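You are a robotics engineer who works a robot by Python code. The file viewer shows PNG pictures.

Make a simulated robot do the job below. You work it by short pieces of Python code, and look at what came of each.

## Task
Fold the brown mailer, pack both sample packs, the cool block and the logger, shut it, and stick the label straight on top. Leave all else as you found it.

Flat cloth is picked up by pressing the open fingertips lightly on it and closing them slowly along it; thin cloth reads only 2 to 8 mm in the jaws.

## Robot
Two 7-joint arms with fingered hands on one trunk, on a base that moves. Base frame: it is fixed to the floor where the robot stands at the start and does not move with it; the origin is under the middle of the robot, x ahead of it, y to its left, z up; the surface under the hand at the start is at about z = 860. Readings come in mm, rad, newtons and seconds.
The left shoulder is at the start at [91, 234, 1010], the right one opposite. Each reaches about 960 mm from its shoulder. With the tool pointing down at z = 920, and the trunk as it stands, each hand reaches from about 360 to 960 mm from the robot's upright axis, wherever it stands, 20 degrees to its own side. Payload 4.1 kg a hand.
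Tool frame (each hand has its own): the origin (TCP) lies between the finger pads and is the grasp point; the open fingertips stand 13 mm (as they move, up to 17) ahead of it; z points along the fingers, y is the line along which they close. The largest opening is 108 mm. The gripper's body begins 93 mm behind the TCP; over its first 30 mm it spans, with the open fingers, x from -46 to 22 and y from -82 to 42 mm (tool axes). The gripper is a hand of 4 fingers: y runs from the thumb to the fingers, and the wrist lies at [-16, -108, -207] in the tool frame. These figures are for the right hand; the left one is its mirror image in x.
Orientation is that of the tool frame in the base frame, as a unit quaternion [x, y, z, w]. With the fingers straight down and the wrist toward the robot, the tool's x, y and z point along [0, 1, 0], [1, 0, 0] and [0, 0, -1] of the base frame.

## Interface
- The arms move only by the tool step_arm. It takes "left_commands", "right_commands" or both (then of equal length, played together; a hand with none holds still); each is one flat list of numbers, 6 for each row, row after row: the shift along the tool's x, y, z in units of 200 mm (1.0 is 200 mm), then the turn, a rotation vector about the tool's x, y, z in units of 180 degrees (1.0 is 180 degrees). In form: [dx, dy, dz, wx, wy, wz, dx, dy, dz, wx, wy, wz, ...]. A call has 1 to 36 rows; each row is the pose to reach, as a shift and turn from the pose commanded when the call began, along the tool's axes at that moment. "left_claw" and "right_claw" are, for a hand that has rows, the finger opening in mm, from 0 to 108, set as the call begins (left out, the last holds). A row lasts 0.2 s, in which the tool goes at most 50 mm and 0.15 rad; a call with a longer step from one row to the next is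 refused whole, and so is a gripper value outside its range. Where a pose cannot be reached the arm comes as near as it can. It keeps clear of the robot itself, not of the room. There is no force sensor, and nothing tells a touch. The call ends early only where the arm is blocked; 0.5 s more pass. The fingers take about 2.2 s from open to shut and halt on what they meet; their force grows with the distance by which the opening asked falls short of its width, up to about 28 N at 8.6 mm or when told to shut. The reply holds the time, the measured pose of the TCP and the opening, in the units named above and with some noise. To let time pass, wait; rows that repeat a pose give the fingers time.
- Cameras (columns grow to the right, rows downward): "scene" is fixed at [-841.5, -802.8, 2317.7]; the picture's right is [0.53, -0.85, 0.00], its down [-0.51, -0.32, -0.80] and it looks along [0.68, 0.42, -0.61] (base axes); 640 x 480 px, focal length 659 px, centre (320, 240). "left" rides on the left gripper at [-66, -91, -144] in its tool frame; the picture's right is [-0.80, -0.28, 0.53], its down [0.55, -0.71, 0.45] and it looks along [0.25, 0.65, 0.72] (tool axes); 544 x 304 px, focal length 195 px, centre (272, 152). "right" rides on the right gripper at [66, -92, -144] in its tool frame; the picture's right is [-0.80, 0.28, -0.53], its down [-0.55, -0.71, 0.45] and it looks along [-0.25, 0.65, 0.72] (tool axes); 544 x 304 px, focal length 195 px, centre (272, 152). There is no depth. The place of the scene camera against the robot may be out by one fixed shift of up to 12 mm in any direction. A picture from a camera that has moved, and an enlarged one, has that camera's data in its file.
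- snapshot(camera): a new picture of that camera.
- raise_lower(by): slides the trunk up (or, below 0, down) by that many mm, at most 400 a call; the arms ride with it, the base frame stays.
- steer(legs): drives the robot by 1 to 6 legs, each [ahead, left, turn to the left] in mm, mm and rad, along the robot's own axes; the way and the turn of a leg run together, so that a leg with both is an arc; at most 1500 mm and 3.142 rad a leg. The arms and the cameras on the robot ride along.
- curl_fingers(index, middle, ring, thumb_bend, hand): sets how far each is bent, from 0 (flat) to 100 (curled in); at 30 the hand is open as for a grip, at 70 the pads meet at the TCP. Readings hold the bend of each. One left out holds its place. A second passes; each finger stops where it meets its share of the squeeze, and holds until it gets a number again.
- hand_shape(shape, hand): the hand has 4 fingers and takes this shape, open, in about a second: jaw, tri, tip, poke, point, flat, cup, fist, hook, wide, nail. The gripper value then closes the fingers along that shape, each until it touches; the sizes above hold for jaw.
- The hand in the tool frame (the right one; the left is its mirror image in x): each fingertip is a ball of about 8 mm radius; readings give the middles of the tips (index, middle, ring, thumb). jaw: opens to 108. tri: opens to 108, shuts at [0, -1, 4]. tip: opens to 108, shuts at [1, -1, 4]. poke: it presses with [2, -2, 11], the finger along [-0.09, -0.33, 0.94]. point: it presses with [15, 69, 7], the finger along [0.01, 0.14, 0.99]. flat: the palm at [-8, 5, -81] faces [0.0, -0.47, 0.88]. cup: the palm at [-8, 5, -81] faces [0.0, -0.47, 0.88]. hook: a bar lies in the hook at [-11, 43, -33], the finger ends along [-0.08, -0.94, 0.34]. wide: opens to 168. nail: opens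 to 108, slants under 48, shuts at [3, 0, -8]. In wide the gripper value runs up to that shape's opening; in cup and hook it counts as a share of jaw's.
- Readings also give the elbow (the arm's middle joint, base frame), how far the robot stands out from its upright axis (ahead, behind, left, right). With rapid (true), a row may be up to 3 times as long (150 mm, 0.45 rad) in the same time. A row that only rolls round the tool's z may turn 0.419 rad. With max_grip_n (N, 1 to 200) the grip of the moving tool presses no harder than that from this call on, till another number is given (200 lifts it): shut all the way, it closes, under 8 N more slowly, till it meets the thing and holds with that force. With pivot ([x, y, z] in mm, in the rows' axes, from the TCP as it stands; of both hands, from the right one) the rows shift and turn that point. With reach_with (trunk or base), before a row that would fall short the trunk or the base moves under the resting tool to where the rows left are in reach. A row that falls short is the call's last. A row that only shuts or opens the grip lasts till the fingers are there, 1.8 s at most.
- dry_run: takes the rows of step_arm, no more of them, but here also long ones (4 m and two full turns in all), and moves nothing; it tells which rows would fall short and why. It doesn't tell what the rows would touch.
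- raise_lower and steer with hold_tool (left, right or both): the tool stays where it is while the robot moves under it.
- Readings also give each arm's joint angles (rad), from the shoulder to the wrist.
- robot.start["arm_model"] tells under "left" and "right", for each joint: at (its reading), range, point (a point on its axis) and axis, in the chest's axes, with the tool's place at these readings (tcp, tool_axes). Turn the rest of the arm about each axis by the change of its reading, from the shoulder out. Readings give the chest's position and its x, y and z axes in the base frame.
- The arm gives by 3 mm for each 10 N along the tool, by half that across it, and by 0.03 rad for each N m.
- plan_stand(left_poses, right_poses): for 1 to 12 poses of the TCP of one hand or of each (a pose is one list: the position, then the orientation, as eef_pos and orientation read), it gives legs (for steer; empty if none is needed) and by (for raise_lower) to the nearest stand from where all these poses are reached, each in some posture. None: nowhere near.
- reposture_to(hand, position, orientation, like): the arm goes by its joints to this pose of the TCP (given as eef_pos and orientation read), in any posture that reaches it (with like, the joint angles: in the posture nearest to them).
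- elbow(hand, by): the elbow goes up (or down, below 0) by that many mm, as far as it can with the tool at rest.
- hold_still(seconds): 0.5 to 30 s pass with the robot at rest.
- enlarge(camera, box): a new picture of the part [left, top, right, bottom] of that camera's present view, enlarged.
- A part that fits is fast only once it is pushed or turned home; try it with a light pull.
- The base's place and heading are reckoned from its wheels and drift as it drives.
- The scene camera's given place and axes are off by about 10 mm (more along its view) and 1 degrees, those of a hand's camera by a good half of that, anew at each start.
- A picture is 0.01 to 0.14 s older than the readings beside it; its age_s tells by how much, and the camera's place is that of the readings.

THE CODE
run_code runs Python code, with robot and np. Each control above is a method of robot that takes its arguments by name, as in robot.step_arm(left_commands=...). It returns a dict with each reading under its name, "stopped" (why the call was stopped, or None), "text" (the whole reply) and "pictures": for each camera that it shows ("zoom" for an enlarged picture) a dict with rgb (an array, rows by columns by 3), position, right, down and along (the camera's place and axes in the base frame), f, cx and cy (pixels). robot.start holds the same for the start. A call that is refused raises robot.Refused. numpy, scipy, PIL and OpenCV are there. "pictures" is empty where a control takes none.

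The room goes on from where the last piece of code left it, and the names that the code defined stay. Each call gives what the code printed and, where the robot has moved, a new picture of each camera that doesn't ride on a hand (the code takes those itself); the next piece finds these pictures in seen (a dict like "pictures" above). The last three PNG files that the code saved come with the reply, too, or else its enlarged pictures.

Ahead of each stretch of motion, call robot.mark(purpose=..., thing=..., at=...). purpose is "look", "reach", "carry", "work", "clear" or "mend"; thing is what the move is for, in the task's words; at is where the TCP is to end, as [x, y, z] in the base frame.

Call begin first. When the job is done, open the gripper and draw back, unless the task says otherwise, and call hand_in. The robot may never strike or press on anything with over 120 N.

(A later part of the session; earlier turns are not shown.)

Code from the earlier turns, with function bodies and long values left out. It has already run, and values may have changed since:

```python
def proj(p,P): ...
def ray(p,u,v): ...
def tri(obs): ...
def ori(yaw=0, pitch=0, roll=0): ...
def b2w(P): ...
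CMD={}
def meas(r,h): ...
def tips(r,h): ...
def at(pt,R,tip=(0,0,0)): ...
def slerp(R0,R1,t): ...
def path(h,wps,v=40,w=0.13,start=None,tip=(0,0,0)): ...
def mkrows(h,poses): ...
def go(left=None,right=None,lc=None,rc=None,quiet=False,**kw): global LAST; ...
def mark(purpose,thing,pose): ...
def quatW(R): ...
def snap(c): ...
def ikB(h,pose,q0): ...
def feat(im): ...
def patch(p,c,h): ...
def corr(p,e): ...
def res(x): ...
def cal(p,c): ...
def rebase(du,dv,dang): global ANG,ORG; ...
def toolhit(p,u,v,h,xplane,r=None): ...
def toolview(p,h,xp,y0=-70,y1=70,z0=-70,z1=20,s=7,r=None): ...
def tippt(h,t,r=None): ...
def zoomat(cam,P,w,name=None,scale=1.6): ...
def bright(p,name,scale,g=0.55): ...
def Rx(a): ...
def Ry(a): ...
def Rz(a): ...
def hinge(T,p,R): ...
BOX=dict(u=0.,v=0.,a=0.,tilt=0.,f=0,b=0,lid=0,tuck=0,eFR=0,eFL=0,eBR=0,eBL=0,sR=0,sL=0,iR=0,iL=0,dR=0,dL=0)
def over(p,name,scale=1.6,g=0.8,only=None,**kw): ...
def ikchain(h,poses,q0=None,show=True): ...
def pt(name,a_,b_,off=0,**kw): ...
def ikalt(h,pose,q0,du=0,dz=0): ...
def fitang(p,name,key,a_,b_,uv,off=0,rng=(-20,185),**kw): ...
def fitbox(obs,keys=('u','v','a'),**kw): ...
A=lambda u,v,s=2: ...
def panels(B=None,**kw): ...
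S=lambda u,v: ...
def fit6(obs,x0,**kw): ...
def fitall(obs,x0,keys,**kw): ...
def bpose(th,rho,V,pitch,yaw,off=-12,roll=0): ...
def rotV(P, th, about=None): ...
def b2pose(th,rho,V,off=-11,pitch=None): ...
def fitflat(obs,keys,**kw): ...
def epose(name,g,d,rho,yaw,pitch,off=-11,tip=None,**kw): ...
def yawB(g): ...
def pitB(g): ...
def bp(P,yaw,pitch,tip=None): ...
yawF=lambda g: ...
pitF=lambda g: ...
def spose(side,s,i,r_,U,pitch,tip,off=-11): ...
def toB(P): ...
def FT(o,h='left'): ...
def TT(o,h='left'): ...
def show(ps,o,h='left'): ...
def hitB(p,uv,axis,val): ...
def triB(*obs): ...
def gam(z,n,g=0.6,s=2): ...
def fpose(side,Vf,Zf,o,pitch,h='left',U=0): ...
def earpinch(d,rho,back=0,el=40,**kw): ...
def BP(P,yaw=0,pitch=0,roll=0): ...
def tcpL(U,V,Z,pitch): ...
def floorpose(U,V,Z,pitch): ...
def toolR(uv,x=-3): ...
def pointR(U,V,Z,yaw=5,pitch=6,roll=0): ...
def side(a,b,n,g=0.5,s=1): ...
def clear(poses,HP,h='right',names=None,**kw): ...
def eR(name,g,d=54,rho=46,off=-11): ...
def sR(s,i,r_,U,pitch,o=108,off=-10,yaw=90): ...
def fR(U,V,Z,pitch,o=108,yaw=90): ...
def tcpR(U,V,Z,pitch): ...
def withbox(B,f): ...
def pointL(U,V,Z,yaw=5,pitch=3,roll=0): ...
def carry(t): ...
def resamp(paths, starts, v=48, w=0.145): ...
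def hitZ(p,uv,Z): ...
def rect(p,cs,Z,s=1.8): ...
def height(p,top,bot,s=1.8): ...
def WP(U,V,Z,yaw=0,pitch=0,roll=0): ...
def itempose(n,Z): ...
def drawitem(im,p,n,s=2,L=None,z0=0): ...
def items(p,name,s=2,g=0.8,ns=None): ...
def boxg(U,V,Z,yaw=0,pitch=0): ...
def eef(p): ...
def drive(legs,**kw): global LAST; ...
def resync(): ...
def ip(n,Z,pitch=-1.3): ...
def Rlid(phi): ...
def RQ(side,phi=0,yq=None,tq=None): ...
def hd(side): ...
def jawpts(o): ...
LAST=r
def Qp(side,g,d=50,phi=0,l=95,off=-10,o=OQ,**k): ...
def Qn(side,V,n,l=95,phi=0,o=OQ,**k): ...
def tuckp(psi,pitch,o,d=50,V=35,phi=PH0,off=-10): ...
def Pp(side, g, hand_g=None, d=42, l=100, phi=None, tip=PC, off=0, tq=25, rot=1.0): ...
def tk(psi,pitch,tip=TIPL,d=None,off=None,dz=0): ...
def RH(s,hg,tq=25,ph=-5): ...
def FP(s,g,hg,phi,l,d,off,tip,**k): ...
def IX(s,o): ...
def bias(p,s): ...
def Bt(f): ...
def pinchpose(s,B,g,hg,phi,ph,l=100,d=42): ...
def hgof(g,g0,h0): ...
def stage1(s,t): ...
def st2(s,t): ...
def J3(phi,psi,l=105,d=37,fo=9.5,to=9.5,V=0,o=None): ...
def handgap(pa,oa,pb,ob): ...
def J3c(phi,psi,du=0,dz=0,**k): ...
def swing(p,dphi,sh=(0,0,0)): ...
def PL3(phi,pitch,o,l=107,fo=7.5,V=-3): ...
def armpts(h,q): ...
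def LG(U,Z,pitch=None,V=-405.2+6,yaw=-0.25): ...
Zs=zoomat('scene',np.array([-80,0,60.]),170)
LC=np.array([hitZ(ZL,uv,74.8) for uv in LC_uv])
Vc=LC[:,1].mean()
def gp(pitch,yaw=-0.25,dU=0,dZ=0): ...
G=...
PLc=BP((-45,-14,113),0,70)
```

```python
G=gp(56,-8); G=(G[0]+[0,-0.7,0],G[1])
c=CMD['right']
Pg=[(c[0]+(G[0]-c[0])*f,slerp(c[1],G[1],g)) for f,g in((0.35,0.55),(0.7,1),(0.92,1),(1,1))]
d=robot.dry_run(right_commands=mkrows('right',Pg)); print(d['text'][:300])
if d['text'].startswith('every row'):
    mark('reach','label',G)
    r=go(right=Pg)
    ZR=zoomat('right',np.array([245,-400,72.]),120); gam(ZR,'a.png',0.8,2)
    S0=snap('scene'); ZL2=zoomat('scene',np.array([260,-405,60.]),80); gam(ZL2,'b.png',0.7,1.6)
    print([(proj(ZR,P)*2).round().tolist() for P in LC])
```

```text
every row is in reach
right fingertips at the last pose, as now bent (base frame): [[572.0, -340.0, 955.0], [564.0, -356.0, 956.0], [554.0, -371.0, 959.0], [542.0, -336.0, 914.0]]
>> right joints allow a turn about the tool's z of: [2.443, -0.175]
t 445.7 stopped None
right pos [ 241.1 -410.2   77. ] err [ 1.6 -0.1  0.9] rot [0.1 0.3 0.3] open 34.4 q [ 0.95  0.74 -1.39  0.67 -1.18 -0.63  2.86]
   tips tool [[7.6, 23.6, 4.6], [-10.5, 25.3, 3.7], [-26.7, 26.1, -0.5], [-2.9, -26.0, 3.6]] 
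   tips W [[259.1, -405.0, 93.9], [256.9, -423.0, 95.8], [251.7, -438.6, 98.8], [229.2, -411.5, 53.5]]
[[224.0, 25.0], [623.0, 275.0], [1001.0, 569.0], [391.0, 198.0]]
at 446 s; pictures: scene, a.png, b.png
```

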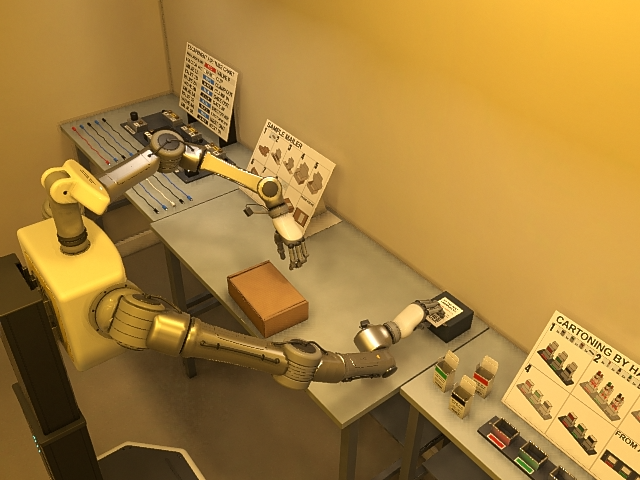

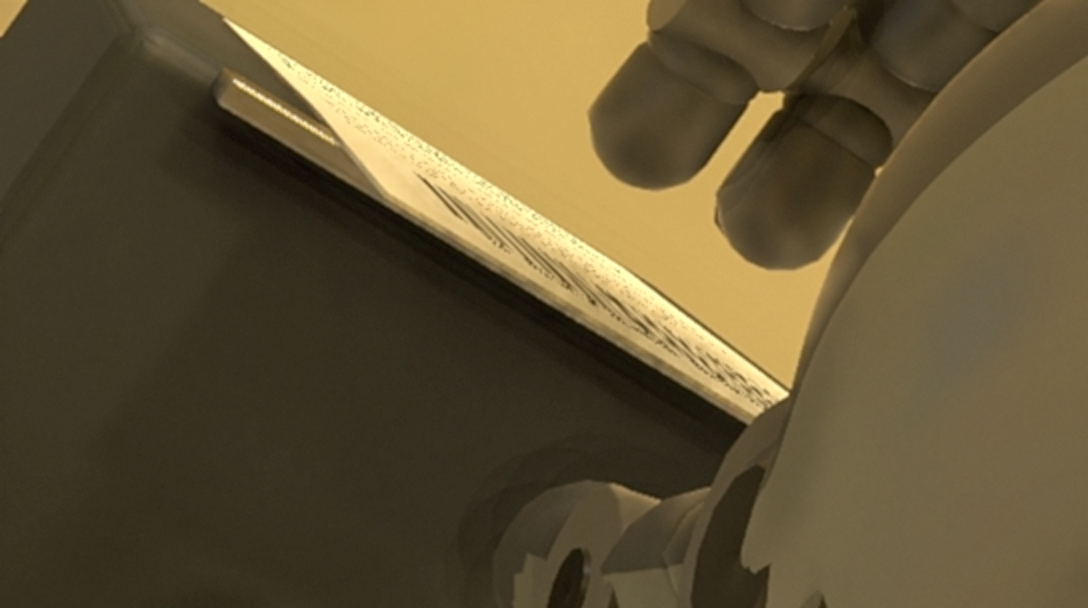

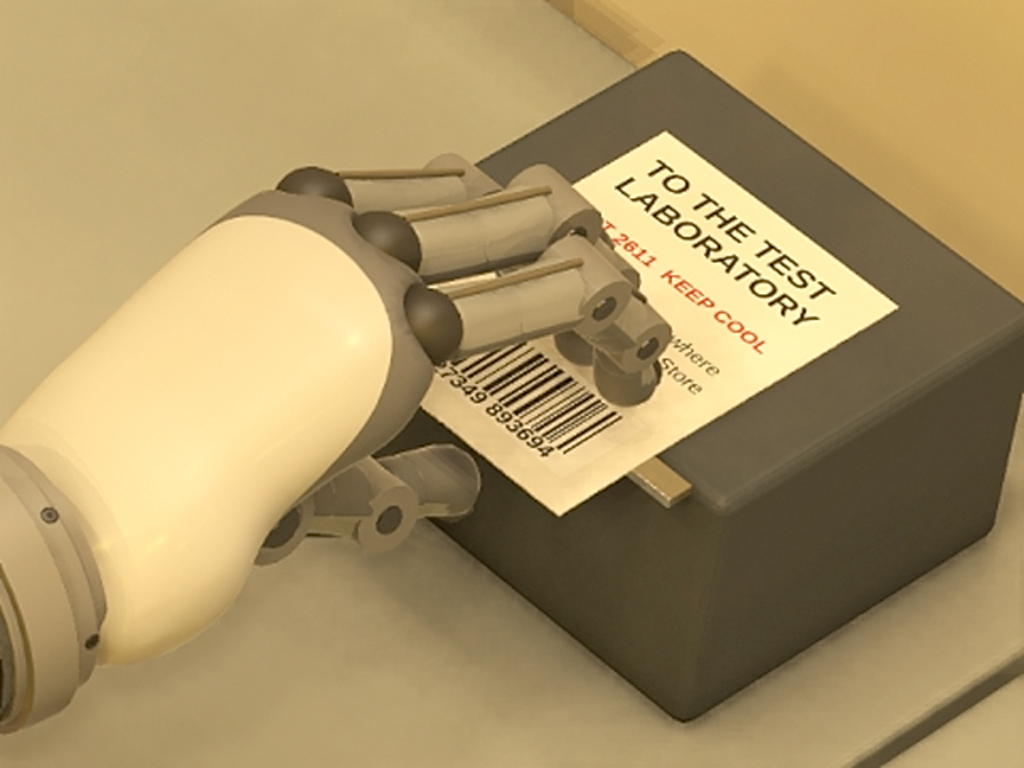

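```python
r=go(right=[CMD['right']],rc=0,max_grip_n=10)
ZR=zoomat('right',np.array([245,-400,72.]),150); gam(ZR,'a.png',0.8,2)
S0=snap('scene'); ZL2=zoomat('scene',np.array([260,-405,60.]),80); gam(ZL2,'b.png',0.7,1.6)
```

```text
>> right joints allow a turn about the tool's z of: [2.443, -0.175]
t 447.6 stopped None
right pos [ 240.3 -410.9   79.5] err [ 0.7 -0.7  3.4] rot [-0.1 -0.2  0.2] open 0.1 q [ 0.95  0.75 -1.39  0.67 -1.18 -0.63  2.86]
   tips tool [[9.2, 7.4, 4.6], [-10.0, 7.6, 3.9], [-27.8, 5.0, 1.6], [0.8, -9.6, 3.1]] 
   tips W [[249.4, -402.8, 83.1], [246.3, -421.8, 83.7], [240.6, -438.9, 82.8], [237.7, -409.7, 69.8]]
at 448 s; pictures: scene, a.png, b.png
```

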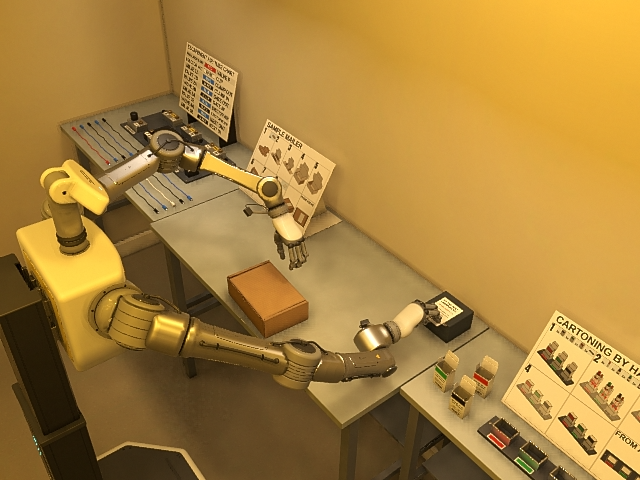

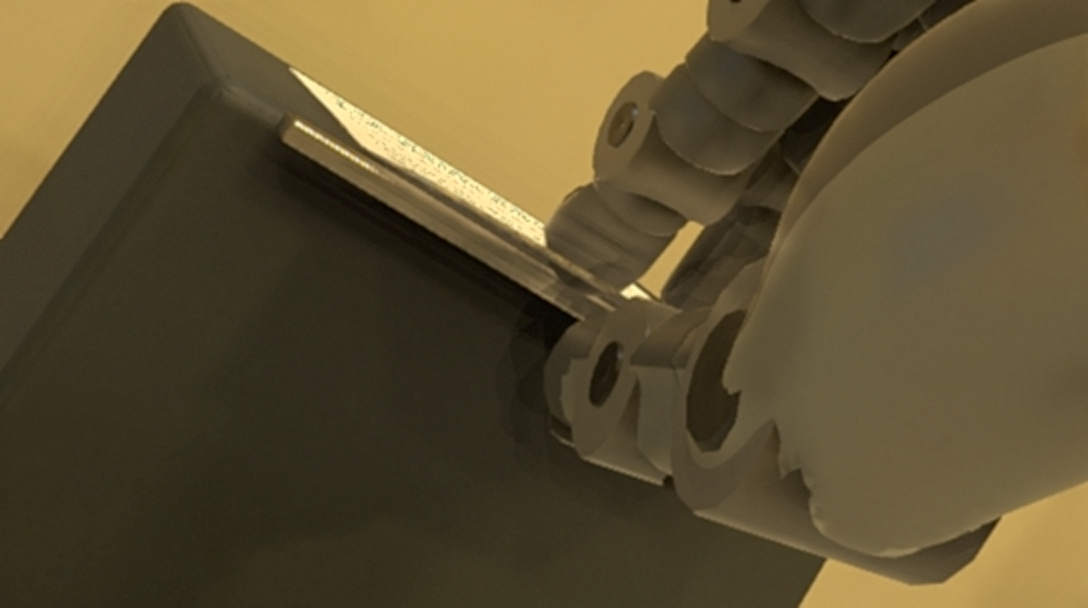

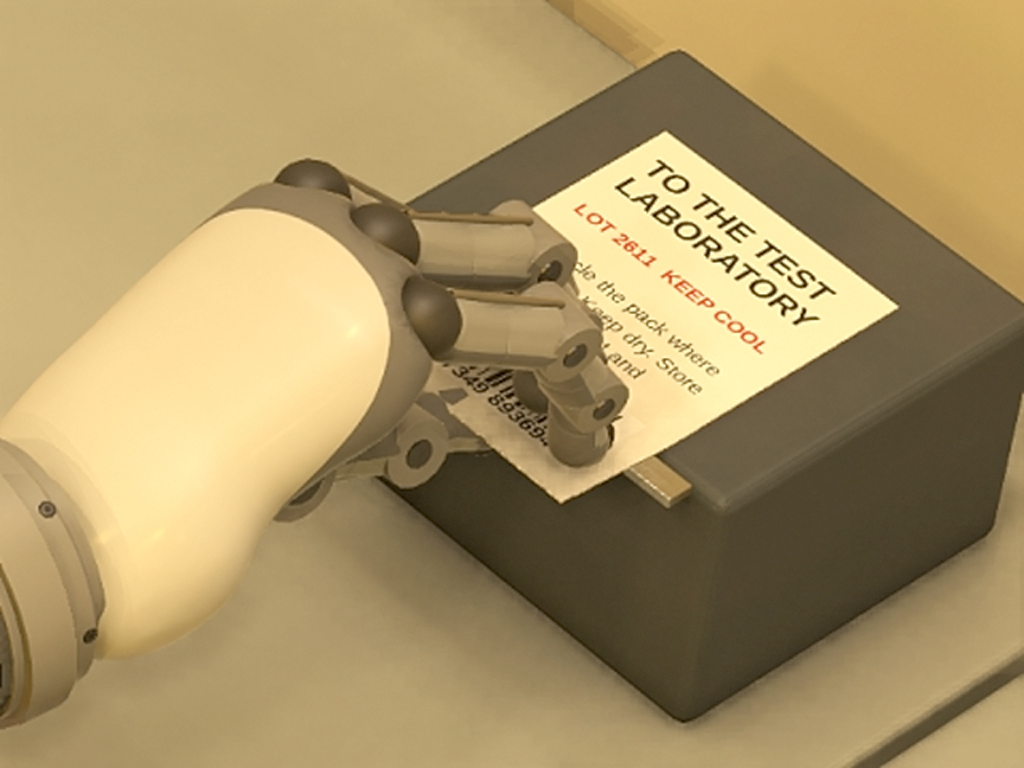

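```python
c=CMD['right']; PE0=(c[0].copy(),c[1])
def peel(z): return (PE0[0]+[0.16*max(0,z-8),0,z],PE0[1])
Pp=[peel(z) for z in(7,15,24,33,42)]
d=robot.dry_run(right_commands=mkrows('right',Pp+[peel(80),peel(110)])); print(d['text'][:200])
if d['text'].startswith('every row'):
    mark('work','label',Pp[-1])
    r=go(right=Pp)
    ZR=zoomat('right',np.array([270,-400,90.]),200); gam(ZR,'a.png',0.8,2)
    S0=snap('scene'); ZL2=zoomat('scene',np.array([260,-405,80.]),90); gam(ZL2,'b.png',0.7,1.6)
```

```text
every row is in reach
right fingertips at the last pose, as now bent (base frame): [[580.0, -341.0, 1050.0], [571.0, -358.0, 1052.0], [559.0, -372.0, 1051.0], [567.0, -343.0, 1037.0]]
>> right joints allow a turn about the tool's z of: [2.443, -0.349]
t 449.8 stopped None
right pos [ 246.2 -411.1  118.3] err [ 1.2 -0.9  0.2] rot [0.1 0.2 0.1] open 0.2 q [ 0.98  0.82 -1.38  0.79 -1.06 -0.61  2.73]
   tips tool [[9.4, 4.6, 3.5], [-9.8, 5.5, 3.3], [-27.8, 3.0, -0.7], [0.3, -7.0, 1.4]] 
   tips W [[252.9, -402.5, 120.1], [250.6, -421.6, 121.0], [243.5, -438.8, 121.1], [243.5, -410.4, 111.7]]
at 450 s; pictures: scene, a.png, b.png
```

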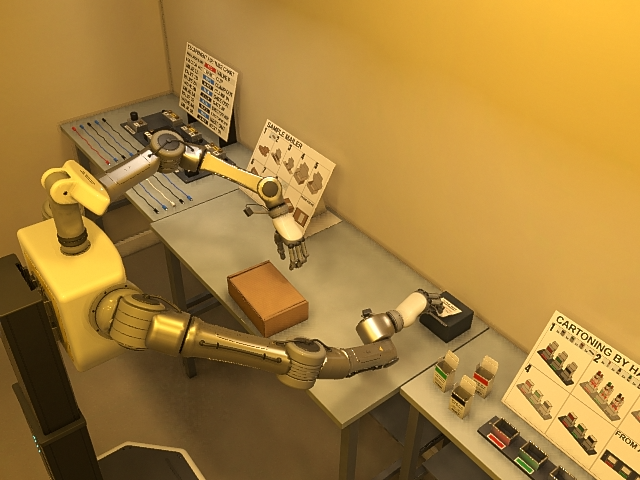

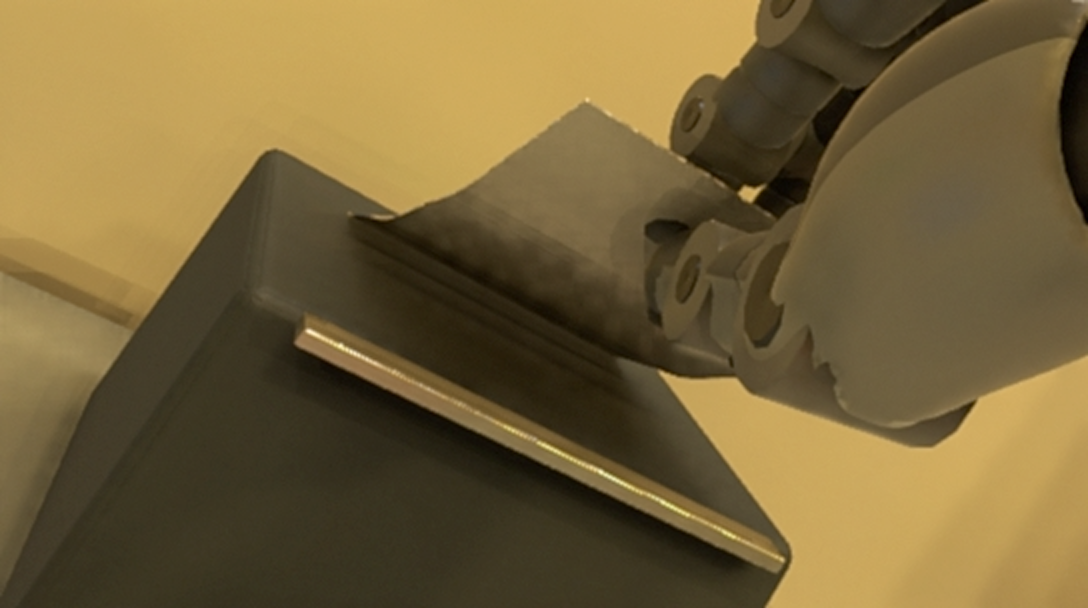

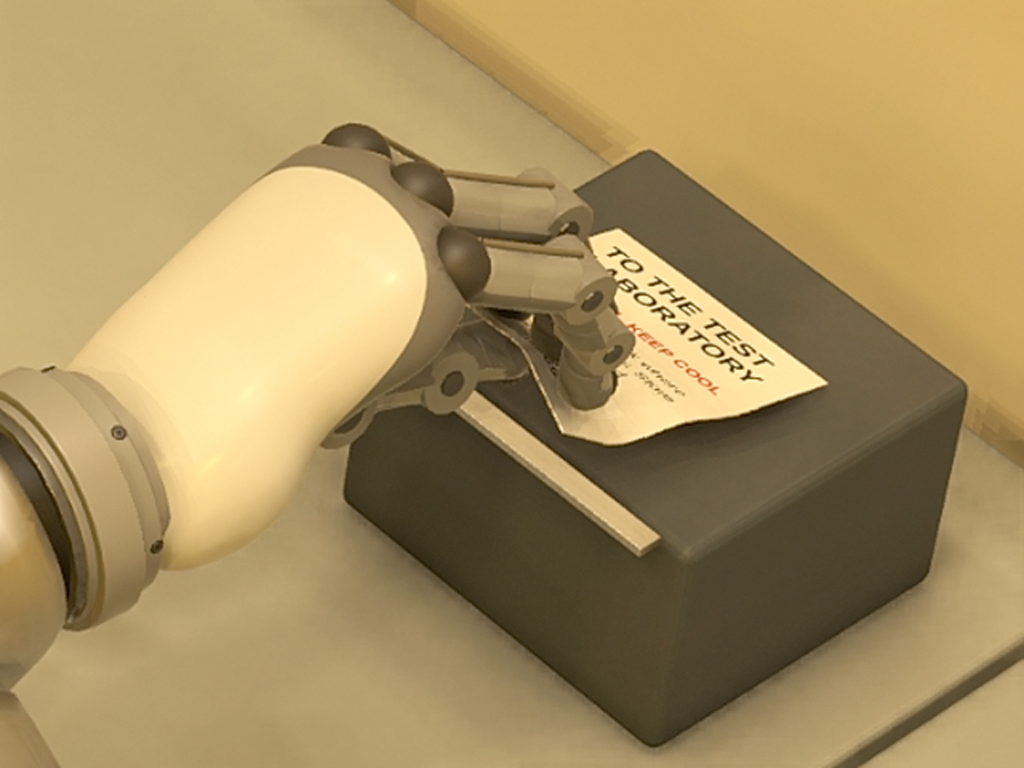

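```python
Pp=[peel(z) for z in(52,63,75,88,102)]
Pp[-2]=(Pp[-2][0]+[-3,0,0],Pp[-2][1]); Pp[-1]=(Pp[-1][0]+[-12,2,0],Pp[-1][1])
mark('work','label',Pp[-1])
r=go(right=Pp)
ZR=zoomat('right',np.array([280,-410,150.]),220); gam(ZR,'a.png',0.8,2)
S0=snap('scene'); ZL2=zoomat('scene',np.array([260,-405,130.]),100); gam(ZL2,'b.png',0.7,1.6)
```

```text
>> right joints allow a turn about the tool's z of: [2.618, -0.349]
t 451.3 stopped None
right pos [ 242.8 -408.1  179. ] err [0.2 0.  0.9] rot [0.  0.3 0.1] open 0.0 q [ 1.02  0.92 -1.35  0.98 -0.88 -0.61  2.52]
   tips tool [[9.4, 4.6, 3.5], [-9.8, 5.5, 3.3], [-27.8, 3.0, -0.7], [0.3, -7.0, 1.4]] 
   tips W [[249.5, -399.6, 180.8], [247.2, -418.6, 181.7], [240.1, -435.8, 181.9], [240.1, -407.5, 172.4]]
at 451 s; pictures: scene, a.png, b.png
```

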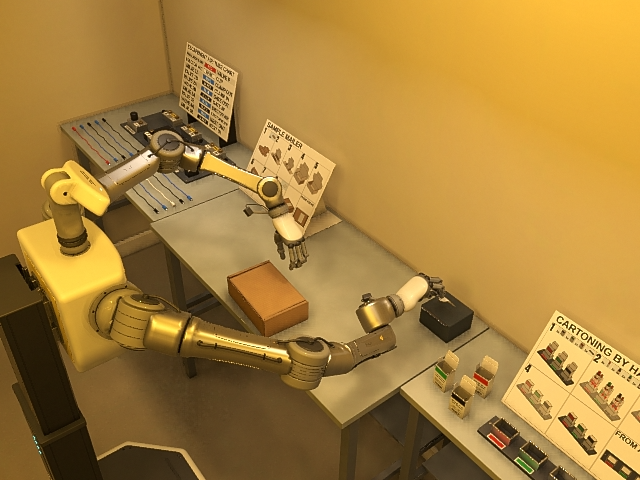

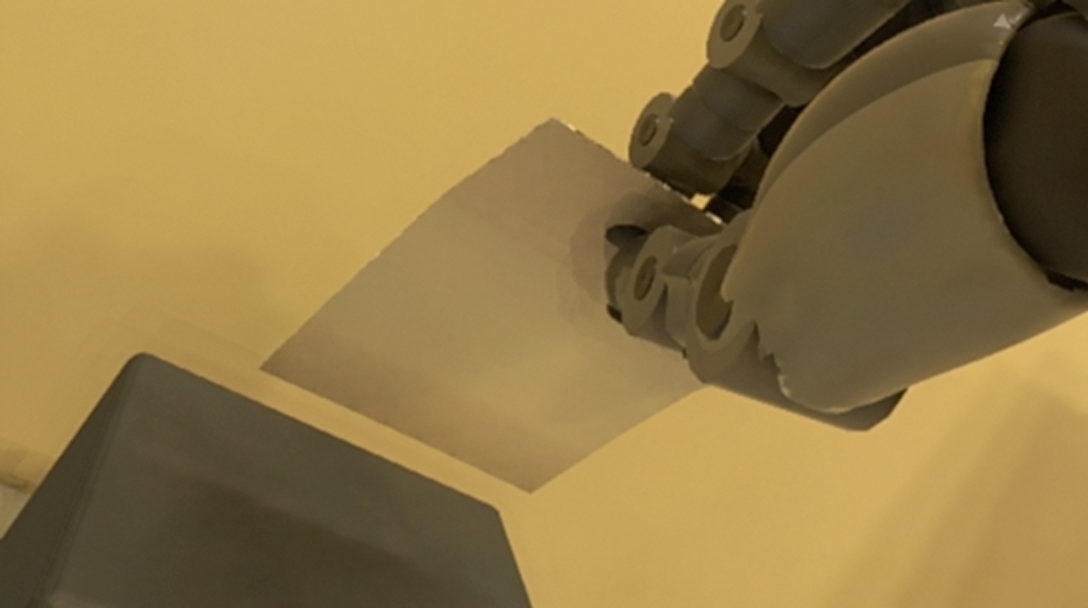

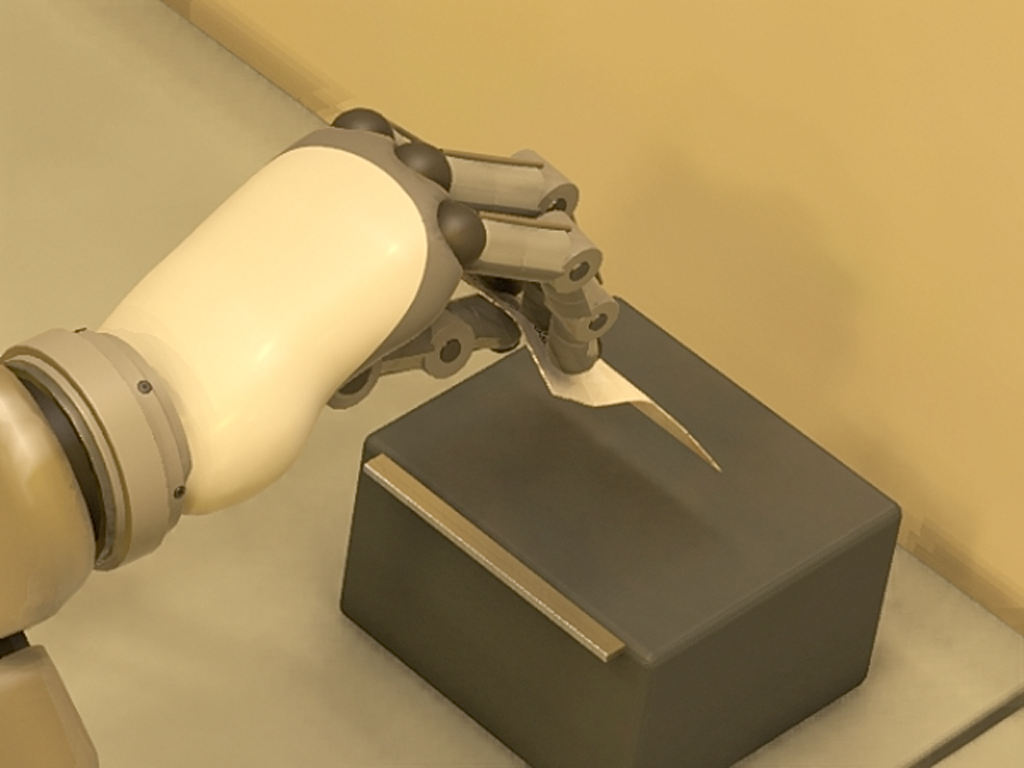

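```python
pl=cal(snap('left'),'left')
X,e=tri([(ZL2,*S(720,471)),(ZR,*A(531,492))]); print(X.round(1),e)
o,d=ray(ZR,*A(262,370)); b=d@(o-X); cc=(o-X)@(o-X)-76**2; disc=b*b-cc; print(disc)
cands=[o+d*(-b+s*np.sqrt(max(disc,0))) for s in(-1,1)]; print(np.round(cands,1))
m=meas(r,'right')
print('tool',((X-m[0])@m[1]).round(1),[((c_-m[0])@m[1]).round(1) for c_ in cands])
Xn,e=tri([(ZL2,*S(553,393)),(ZR,*A(760,250))]); 
print([np.linalg.norm(c_-tips(r,'right')[3]).round(1) for c_ in [X]+cands])
```

```text
[ 306.3 -445.7  103.8] [0.026219932636412042, 0.02621993263632043]
513.9089014651399
[[ 298.5 -370.2  106.6]
 [ 340.2 -378.9   91.2]]
tool [-28.5 -23.9  98.5] [array([ 45.3, -31.7,  82. ]), array([ 42.4, -20.5, 125.8])]
[np.float64(102.7), np.float64(95.5), np.float64(132.0)]
at 451 s; pictures: none, as the robot has not moved
```

```python
Z0=zoomat('scene',np.array([-80,0,60.]),170)
obs=[(Z0,'sL',-78,192,S(283,301)),(Z0,'sL',78,192,S(537,200)),(Z0,'sR',78,-192,S(773,452)),(Z0,'sR',-78,-192,S(509,566)),(Z0,'sR',-78,-116.5,S(513,672)),(Z0,'sR',78,-116.5,S(771,556)),(Z0,'sL',-78,116.5,S(290,404))]
print(np.abs(Z0['position']-Zs['position']).max(),Z0['cx']-Zs['cx'],Z0['cy']-Zs['cy'])
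fb=fitbox(obs,('u','v','a')); BOX.update(fb); BOX.update(lid=91.5,tuck=90)
E=np.array([8.4,-27.8,90.2])
HV=at(BP((52,-20,102))[0],ori(BOX['a']-10,72,0),E); print(HV[0].round(1))
c=CMD['right']
wps=[(np.array([150,-385,185.]),slerp(c[1],HV[1],0.2)),(np.array([-70,-210,178.]),slerp(c[1],HV[1],0.75)),(HV[0]+[-14,-55,8],HV[1])]
Pc=path('right',wps,v=42)+[(HV[0]+[-6,-24,4],HV[1]),(HV[0]+[-1,-7,1],HV[1]),HV]
print(min(handgap(CMD['left'],40,p,0) for p in Pc),clear(Pc,jawpts(0)))
Q=ikchain('right',Pc,show=False)
for p,q in list(zip(Pc,Q))[::3]+[(Pc[-1],Q[-1])]: print(p[0].round(),q.round(2),armpts('right',q)[3:].round().tolist())
d=robot.dry_run(right_commands=mkrows('right',Pc)); print(d['text'][:300])
```

```text
0.0 0.0 0.0
{'u': np.float64(-80.9), 'v': np.float64(-12.1), 'a': np.float64(-4.1)} res [1.4 1.2 2.8 1.6 1.2 1.6 3.2]
[-107.4  -25.1  156.3]
(77, 0, 0) {}
[ 212. -400.  180.] [ 0.97  0.97 -1.35  1.14 -0.83 -0.72  2.43] [[-312.0, -504.0, 309.0], [-214.0, -501.0, 260.0], [-21.0, -382.0, 202.0], [34.0, -390.0, 206.0]]
[ 119. -360.  184.] [ 0.86  1.08 -1.34  1.56 -0.78 -1.04  2.24] [[-354.0, -539.0, 304.0], [-266.0, -505.0, 247.0], [-114.0, -337.0, 192.0], [-60.0, -346.0, 199.0]]
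[  24. -285.  181.] [ 0.76  1.02 -1.36  1.86 -0.84 -1.38  2.05] [[-367.0, -533.0, 268.0], [-300.0, -468.0, 210.0], [-208.0, -256.0, 174.0], [-155.0, -266.0, 184.0]]
[ -70. -210.  178.] [ 0.66  0.86 -1.4   2.03 -1.03 -1.66  1.83] [[-372.0, -496.0, 204.0], [-331.0, -407.0, 155.0], [-300.0, -175.0, 155.0], [-249.0, -187.0, 170.0]]
[-109. -113.  168.] [ 0.52  0.53 -1.3   1.93 -1.26 -1.66  1.59] [[-389.0, -401.0, 113.0], [-354.0, -301.0, 82.0], [-337.0, -74.0, 133.0], [-286.0, -86.0, 150.0]]
[-108.  -32.  157.] [ 0.53  0.3  -1.3   1.75 -1.33 -1.66  1.55] [[-384.0, -319.0, 86.0], [-350.0, -217.0, 59.0], [-336.0, 8.0, 118.0], [-285.0, -4.0, 136.0]]
[-107.  -25.  156.] [ 0.53  0.29 -1.3   1.73 -1.33 -1.66  1.55] [[-383.0, -312.0, 85.0], [-349.0, -210.0, 58.0], [-335.0, 15.0, 117.0], [-284.0, 3.0, 135.0]]
every row is in reach
right fingertips at the last pose, as now bent (base frame): [[365.0, 144.0, 1020.0], [355.0, 128.0, 1022.0], [340.0, 116.0, 1021.0], [356.0, 141.0, 1010.0]]
at 451 s; pictures: scene, 1162_zoom.png
```

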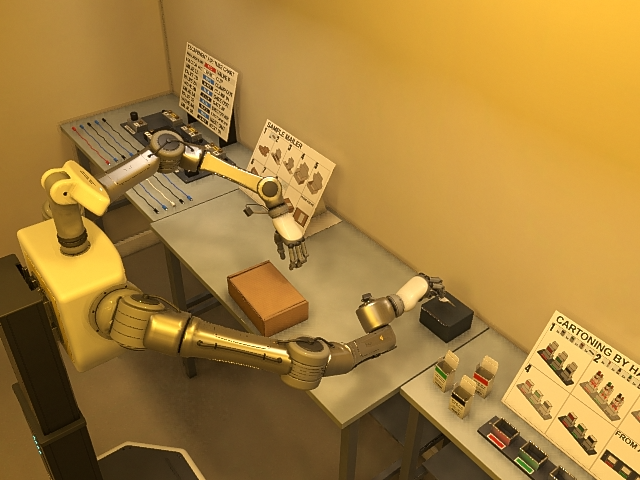

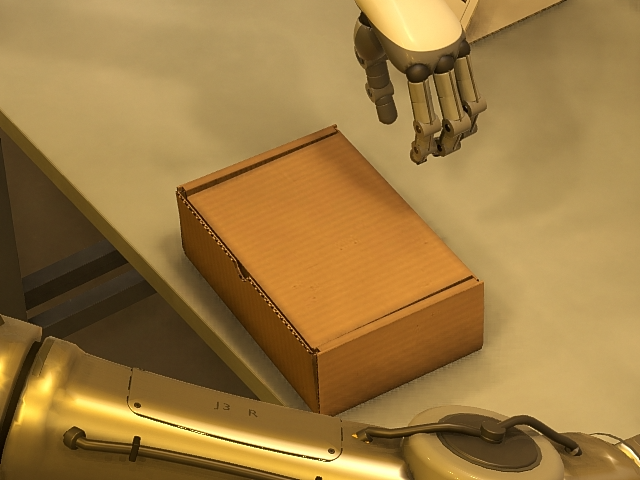

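```python
mark('carry','label',HV)
r=go(right=Pc)
print('elbow',b2w(r['right_elbow']).round())
S0=snap('scene'); Z1=zoomat('scene',np.array([-70,-20,100.]),110); gam(Z1,'b.png',0.8,1.6)
ZR=zoomat('right',BP((20,-20,110))[0],240); gam(ZR,'a.png',0.8,2)
ZLf=zoomat('left',BP((0,-20,110))[0],240); gam(ZLf,'c.png',0.8,2)
```

```text
>> right joints allow a turn about the tool's z of: [1.222, -5.236]
t 456.0 stopped None
right pos [-107.4  -27.   157.3] err [-0.  -1.9  1. ] rot [0.2 0.2 0.3] open 0.0 q [ 0.54  0.3  -1.31  1.75 -1.32 -1.67  1.55]
   tips tool [[9.4, 4.6, 3.5], [-10.6, 4.9, 4.6], [-27.8, 3.0, -0.7], [0.2, -8.0, 3.0]] 
   tips W [[-100.5, -19.0, 160.6], [-104.2, -38.7, 160.5], [-113.7, -54.0, 160.3], [-107.0, -26.8, 148.8]]
elbow [-383. -314.   91.]
at 456 s; pictures: scene, b.png, a.png, c.png
```

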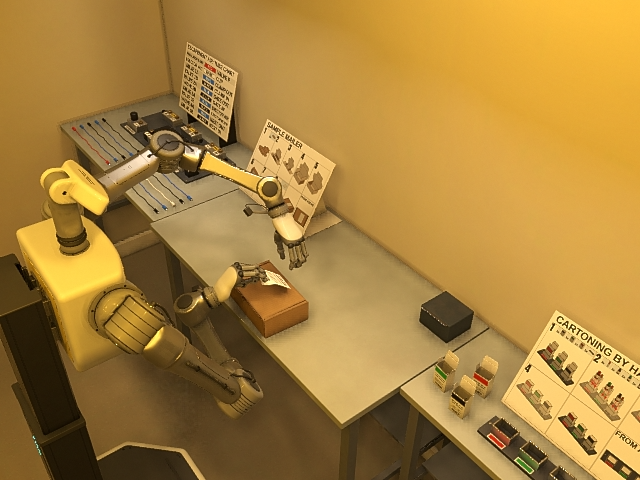

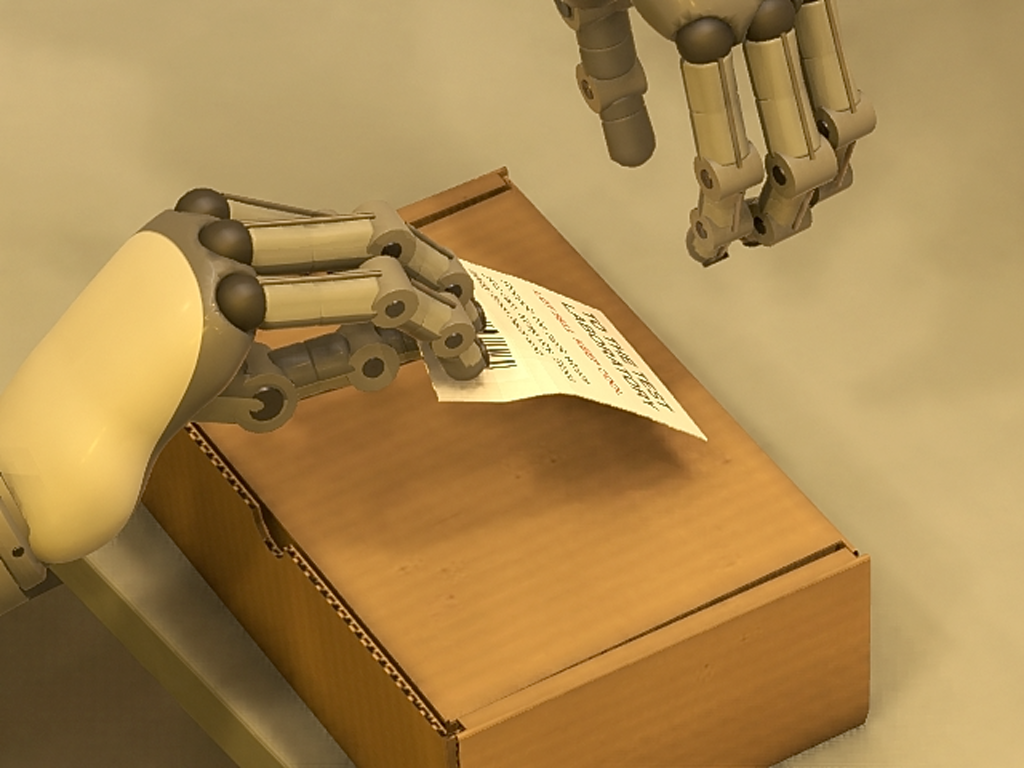

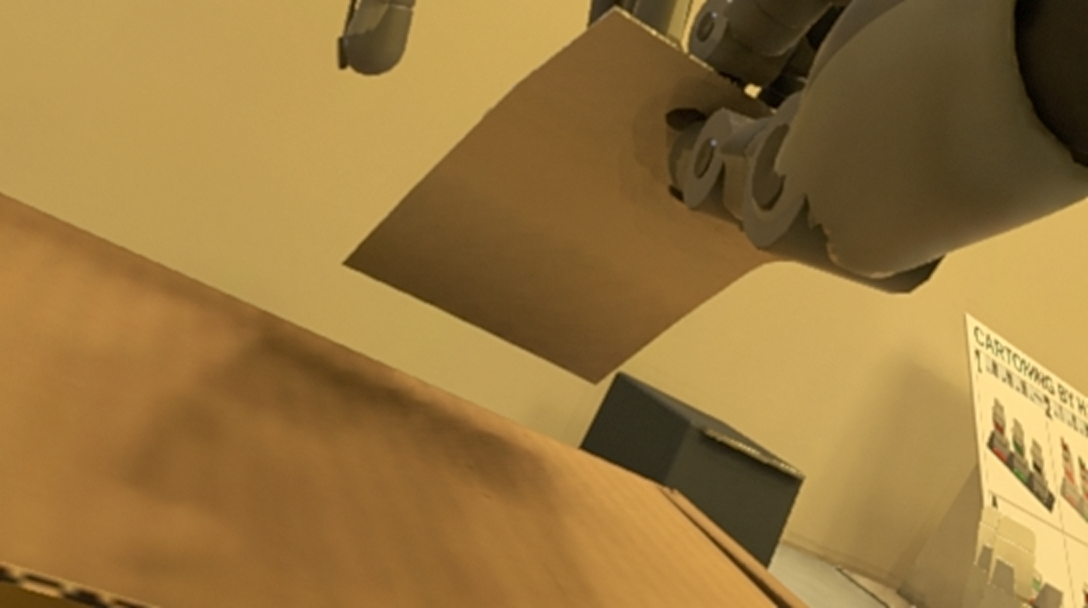

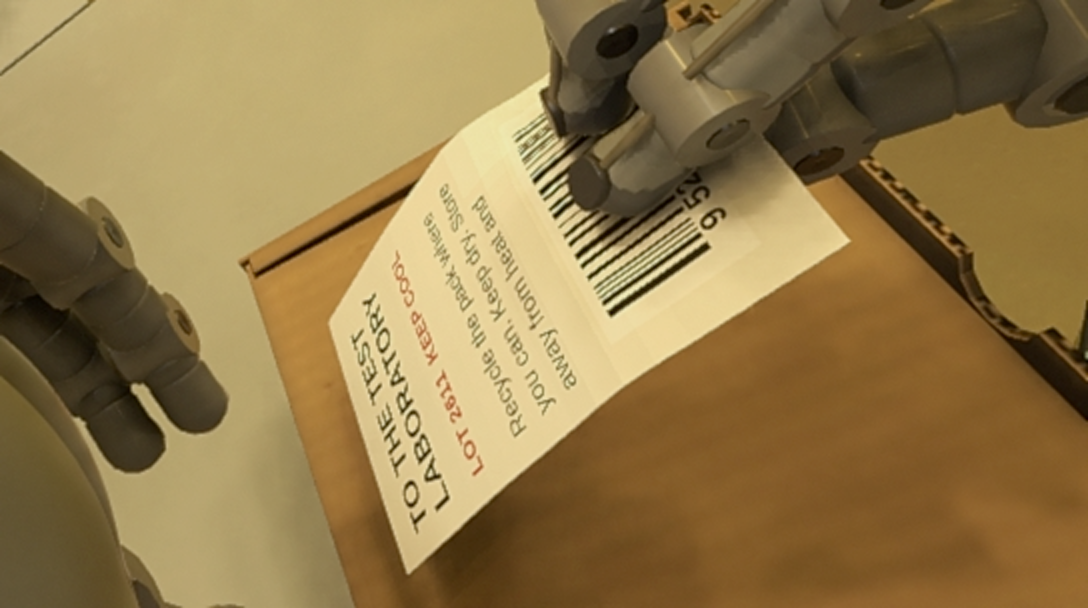

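```python
pl=cal(snap('left'),'left')
FRc,e1=tri([(Z1,*S(707,440)),(ZR,*A(595,383)),(ZLf,*A(329,321))])
FLc,e2=tri([(Z1,*S(602,309)),(ZR,*A(343,263)),(ZLf,*A(408,574))])
NLc,e3=tri([(ZR,*A(617,8)),(ZLf,*A(849,241))])
BRc,e4=tri([(Z1,*S(870,558)),(ZLf,*A(241,262))])
for n,X,e in(('FR',FRc,e1),('FL',FLc,e2),('NL',NLc,e3),('boxBR',BRc,e4)): print(n,toB(X).round(1),np.round(e,1))
def ang(a,b): d=toB(a)-toB(b); return round(np.degrees(np.arctan2(-d[0],d[1])),1),round(np.degrees(np.arctan2(d[2],np.hypot(d[0],d[1]))),1),round(np.linalg.norm(d),1)
print('far edge yaw/roll/len',ang(FLc,FRc)); d=toB(FLc)-toB(NLc); print('left edge yaw',np.degrees(np.arctan2(d[1],d[0])),np.linalg.norm(d))
for pair in((0,2),(1,2),(0,1)):
    a_=tri([[(Z1,*S(707,440)),(ZR,*A(595,383)),(ZLf,*A(329,321))][i] for i in pair])[0]; b_=tri([[(Z1,*S(602,309)),(ZR,*A(343,263)),(ZLf,*A(408,574))][i] for i in pair])[0]
    print(pair,toB(a_).round(1),toB(b_).round(1),ang(b_,a_))
print('box in scene',[hitB(Z1,uv,2,77) for uv in(S(506,168),S(870,558),S(457,738))],'back edge in left cam',[hitB(ZLf,uv,2,78) for uv in(A(249,277),A(355,605))],'back edge in scene',[hitB(Z1,uv,2,78) for uv in(S(513,185),S(843,541))])
print('tips',[toB(t).round(1).tolist() for t in tips(r,'right')])
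```

```text
FR [ 51.3 -58.4  96.4] [0.9 0.8 1.2]
FL [56.2 17.1 95.7] [1.2 1.  1.8]
NL [-36.9  23.3 160.3] [0.9 0.9]
boxBR [  77.5 -116.6   74.4] [1.3 1.3]
far edge yaw/roll/len (np.float64(-3.7), np.float64(-0.6), np.float64(75.6))
left edge yaw -3.8262399499535116 113.50393368748013
(0, 2) [ 51.5 -58.3  95.5] [56.6 17.8 94.7] (np.float64(-3.8), np.float64(-0.6), np.float64(76.2))
(1, 2) [ 50.2 -57.4  97. ] [54.9 17.5 95.9] (np.float64(-3.6), np.float64(-0.8), np.float64(75.1))
(0, 1) [ 51.9 -59.1  96.9] [57.  16.1 96.2] (np.float64(-3.9), np.float64(-0.5), np.float64(75.4))
box in scene [array([ 79.2, 118.7,  77. ]), array([  77.5, -118.6,   77. ]), array([ -77.9, -116.7,   77. ])] back edge in left cam [array([  74.1, -104.4,   78. ]), array([74.8, 13.8, 78. ])] back edge in scene [array([ 75.9, 108.2,  78. ]), array([  73.9, -107.9,   78. ])]
tips [[-19.1, -8.3, 160.6], [-21.3, -28.2, 160.5], [-29.8, -44.2, 160.3], [-25.0, -16.6, 148.8]]
at 456 s; pictures: none, as the robot has not moved
```

```python
m=meas(r,'right'); err=m[0]-CMD['right'][0]; print(err.round(1))
Ec=(FLc+FRc)/2; Et=(Ec-m[0])@m[1]; print(Et.round(1))
PCl=np.array([0,-1,3.5])
Rn=Rz(3.5)@CMD['right'][1]
K=lambda U,V,Z: (at(BP((U,V,Z))[0],Rn,Et)[0]-np.array([0,-1.7,1.0]),Rn)
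K1=K(57,-19.7,86); K2=K(57.3,-19.7,78)
pin=toB(K2[0]+Rn@PCl+[0,-1.7,1.0]); print('pinch at touch',pin.round(1))
h0=pin[2]-78; L0=np.hypot(57.3-pin[0],h0); print(h0,L0)
def lay(h,dp=0,ext=0):
    L=L0+np.interp(h,[20,35,h0],[0.3,0.8,0]); U=57.3-np.sqrt(L*L-h*h)-ext
    R=Rlid(dp)@Rn
    p=at(BP((U,pin[1],78+h))[0],R,PCl); return (p[0]-np.array([0,-1.7,1.0]),R)
# pitch sign check: Rlid(+) should raise the fingertips' direction
print((Rlid(5)@Rn)[:,2].round(2),Rn[:,2].round(2))
for h,dp in((50,0),(40,0),(32,-2),(27,-4),(24,-6),(22,-9)): print(h,dp,toB(lay(h,dp)[0]).round(1),clear([(lay(h,dp)[0]+[0,-1.7,1],lay(h,dp)[1])],jawpts(0)))
Pl=[K(56,-20,92),K1,K(57.3,-19.7,81.5),K2,lay(52),lay(45),lay(38)]
d=robot.dry_run(right_commands=mkrows('right',Pl+[lay(24,-6)])); print(d['text'][:200])
```

```text
[-0.  -1.9  1. ]
[  9.4 -33.6  93.8]
pinch at touch [-19.1 -20.4 136.9]
58.90670377842088 96.47519167536704
[ 0.96 -0.18 -0.23] [ 0.93 -0.17 -0.31]
50 0 [-28.7 -18.4 129. ] {'f': (18.6, 0, 11), 'lid': (23.7, 0, 11), 'tuck': (24.3, 0, 11)}
40 0 [-34.3 -18.4 119. ] {'f': (12.1, 0, 11), 'lid': (18.1, 0, 11), 'tuck': (18.3, 0, 11)}
32 -2 [-37.5 -18.4 111.1] {'f': (10.5, 0, 11), 'lid': (12.7, 0, 10), 'tuck': (15.6, 0, 10)}
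27 -4 [-38.8 -18.4 106.2] {'f': (9.4, 0, 10), 'lid': (8.8, 0, 10), 'tuck': (11.3, 0, 10)}
24 -6 [-39.5 -18.4 103.3] {'f': (7.2, 0, 10), 'lid': (7.0, 0, 10), 'tuck': (9.2, 0, 10)}
22 -9 [-39.8 -18.4 101.5] {'f': (6.5, 0, 10), 'lid': (6.7, 0, 10), 'tuck': (8.7, 0, 10)}
every row is in reach
right fingertips at the last pose, as now bent (base frame): [[351.0, 147.0, 966.0], [342.0, 131.0, 968.0], [328.0, 118.0, 968.0], [342.0, 143.0, 956.0]]
at 456 s; pictures: scene
```

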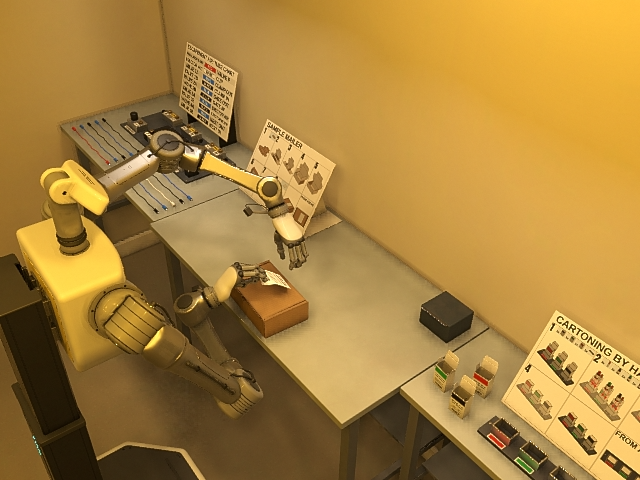

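```python
c=CMD['right']
Pl=[(K(55.5,-20,91)[0],Rn),K(57,-19.7,85.5),K(57.2,-19.7,83.5)]
mark('carry','label',Pl[-1])
r=go(right=Pl)
S0=snap('scene'); Z1=zoomat('scene',np.array([-70,-20,100.]),110); gam(Z1,'b.png',0.8,1.6)
ZR=zoomat('right',BP((20,-20,100))[0],240); gam(ZR,'a.png',0.8,2)
ZLf=zoomat('left',BP((10,-20,90))[0],240); gam(ZLf,'c.png',0.8,2)
```

```text
>> right joints allow a turn about the tool's z of: [1.222, -4.887]
t 457.1 stopped None
right pos [-106.1  -30.8  145. ] err [-1.7 -1.9  1.6] rot [-0.2 -0.2 -0.3] open 0.0 q [ 0.53  0.34 -1.32  1.74 -1.32 -1.62  1.61]
   tips tool [[9.4, 4.6, 3.5], [-10.6, 4.9, 4.6], [-27.8, 3.0, -0.7], [0.2, -8.0, 3.0]] 
   tips W [[-99.7, -22.4, 148.3], [-102.3, -42.3, 148.3], [-111.1, -58.1, 148.2], [-105.7, -30.7, 136.5]]
at 457 s; pictures: scene, b.png, a.png, c.png
```

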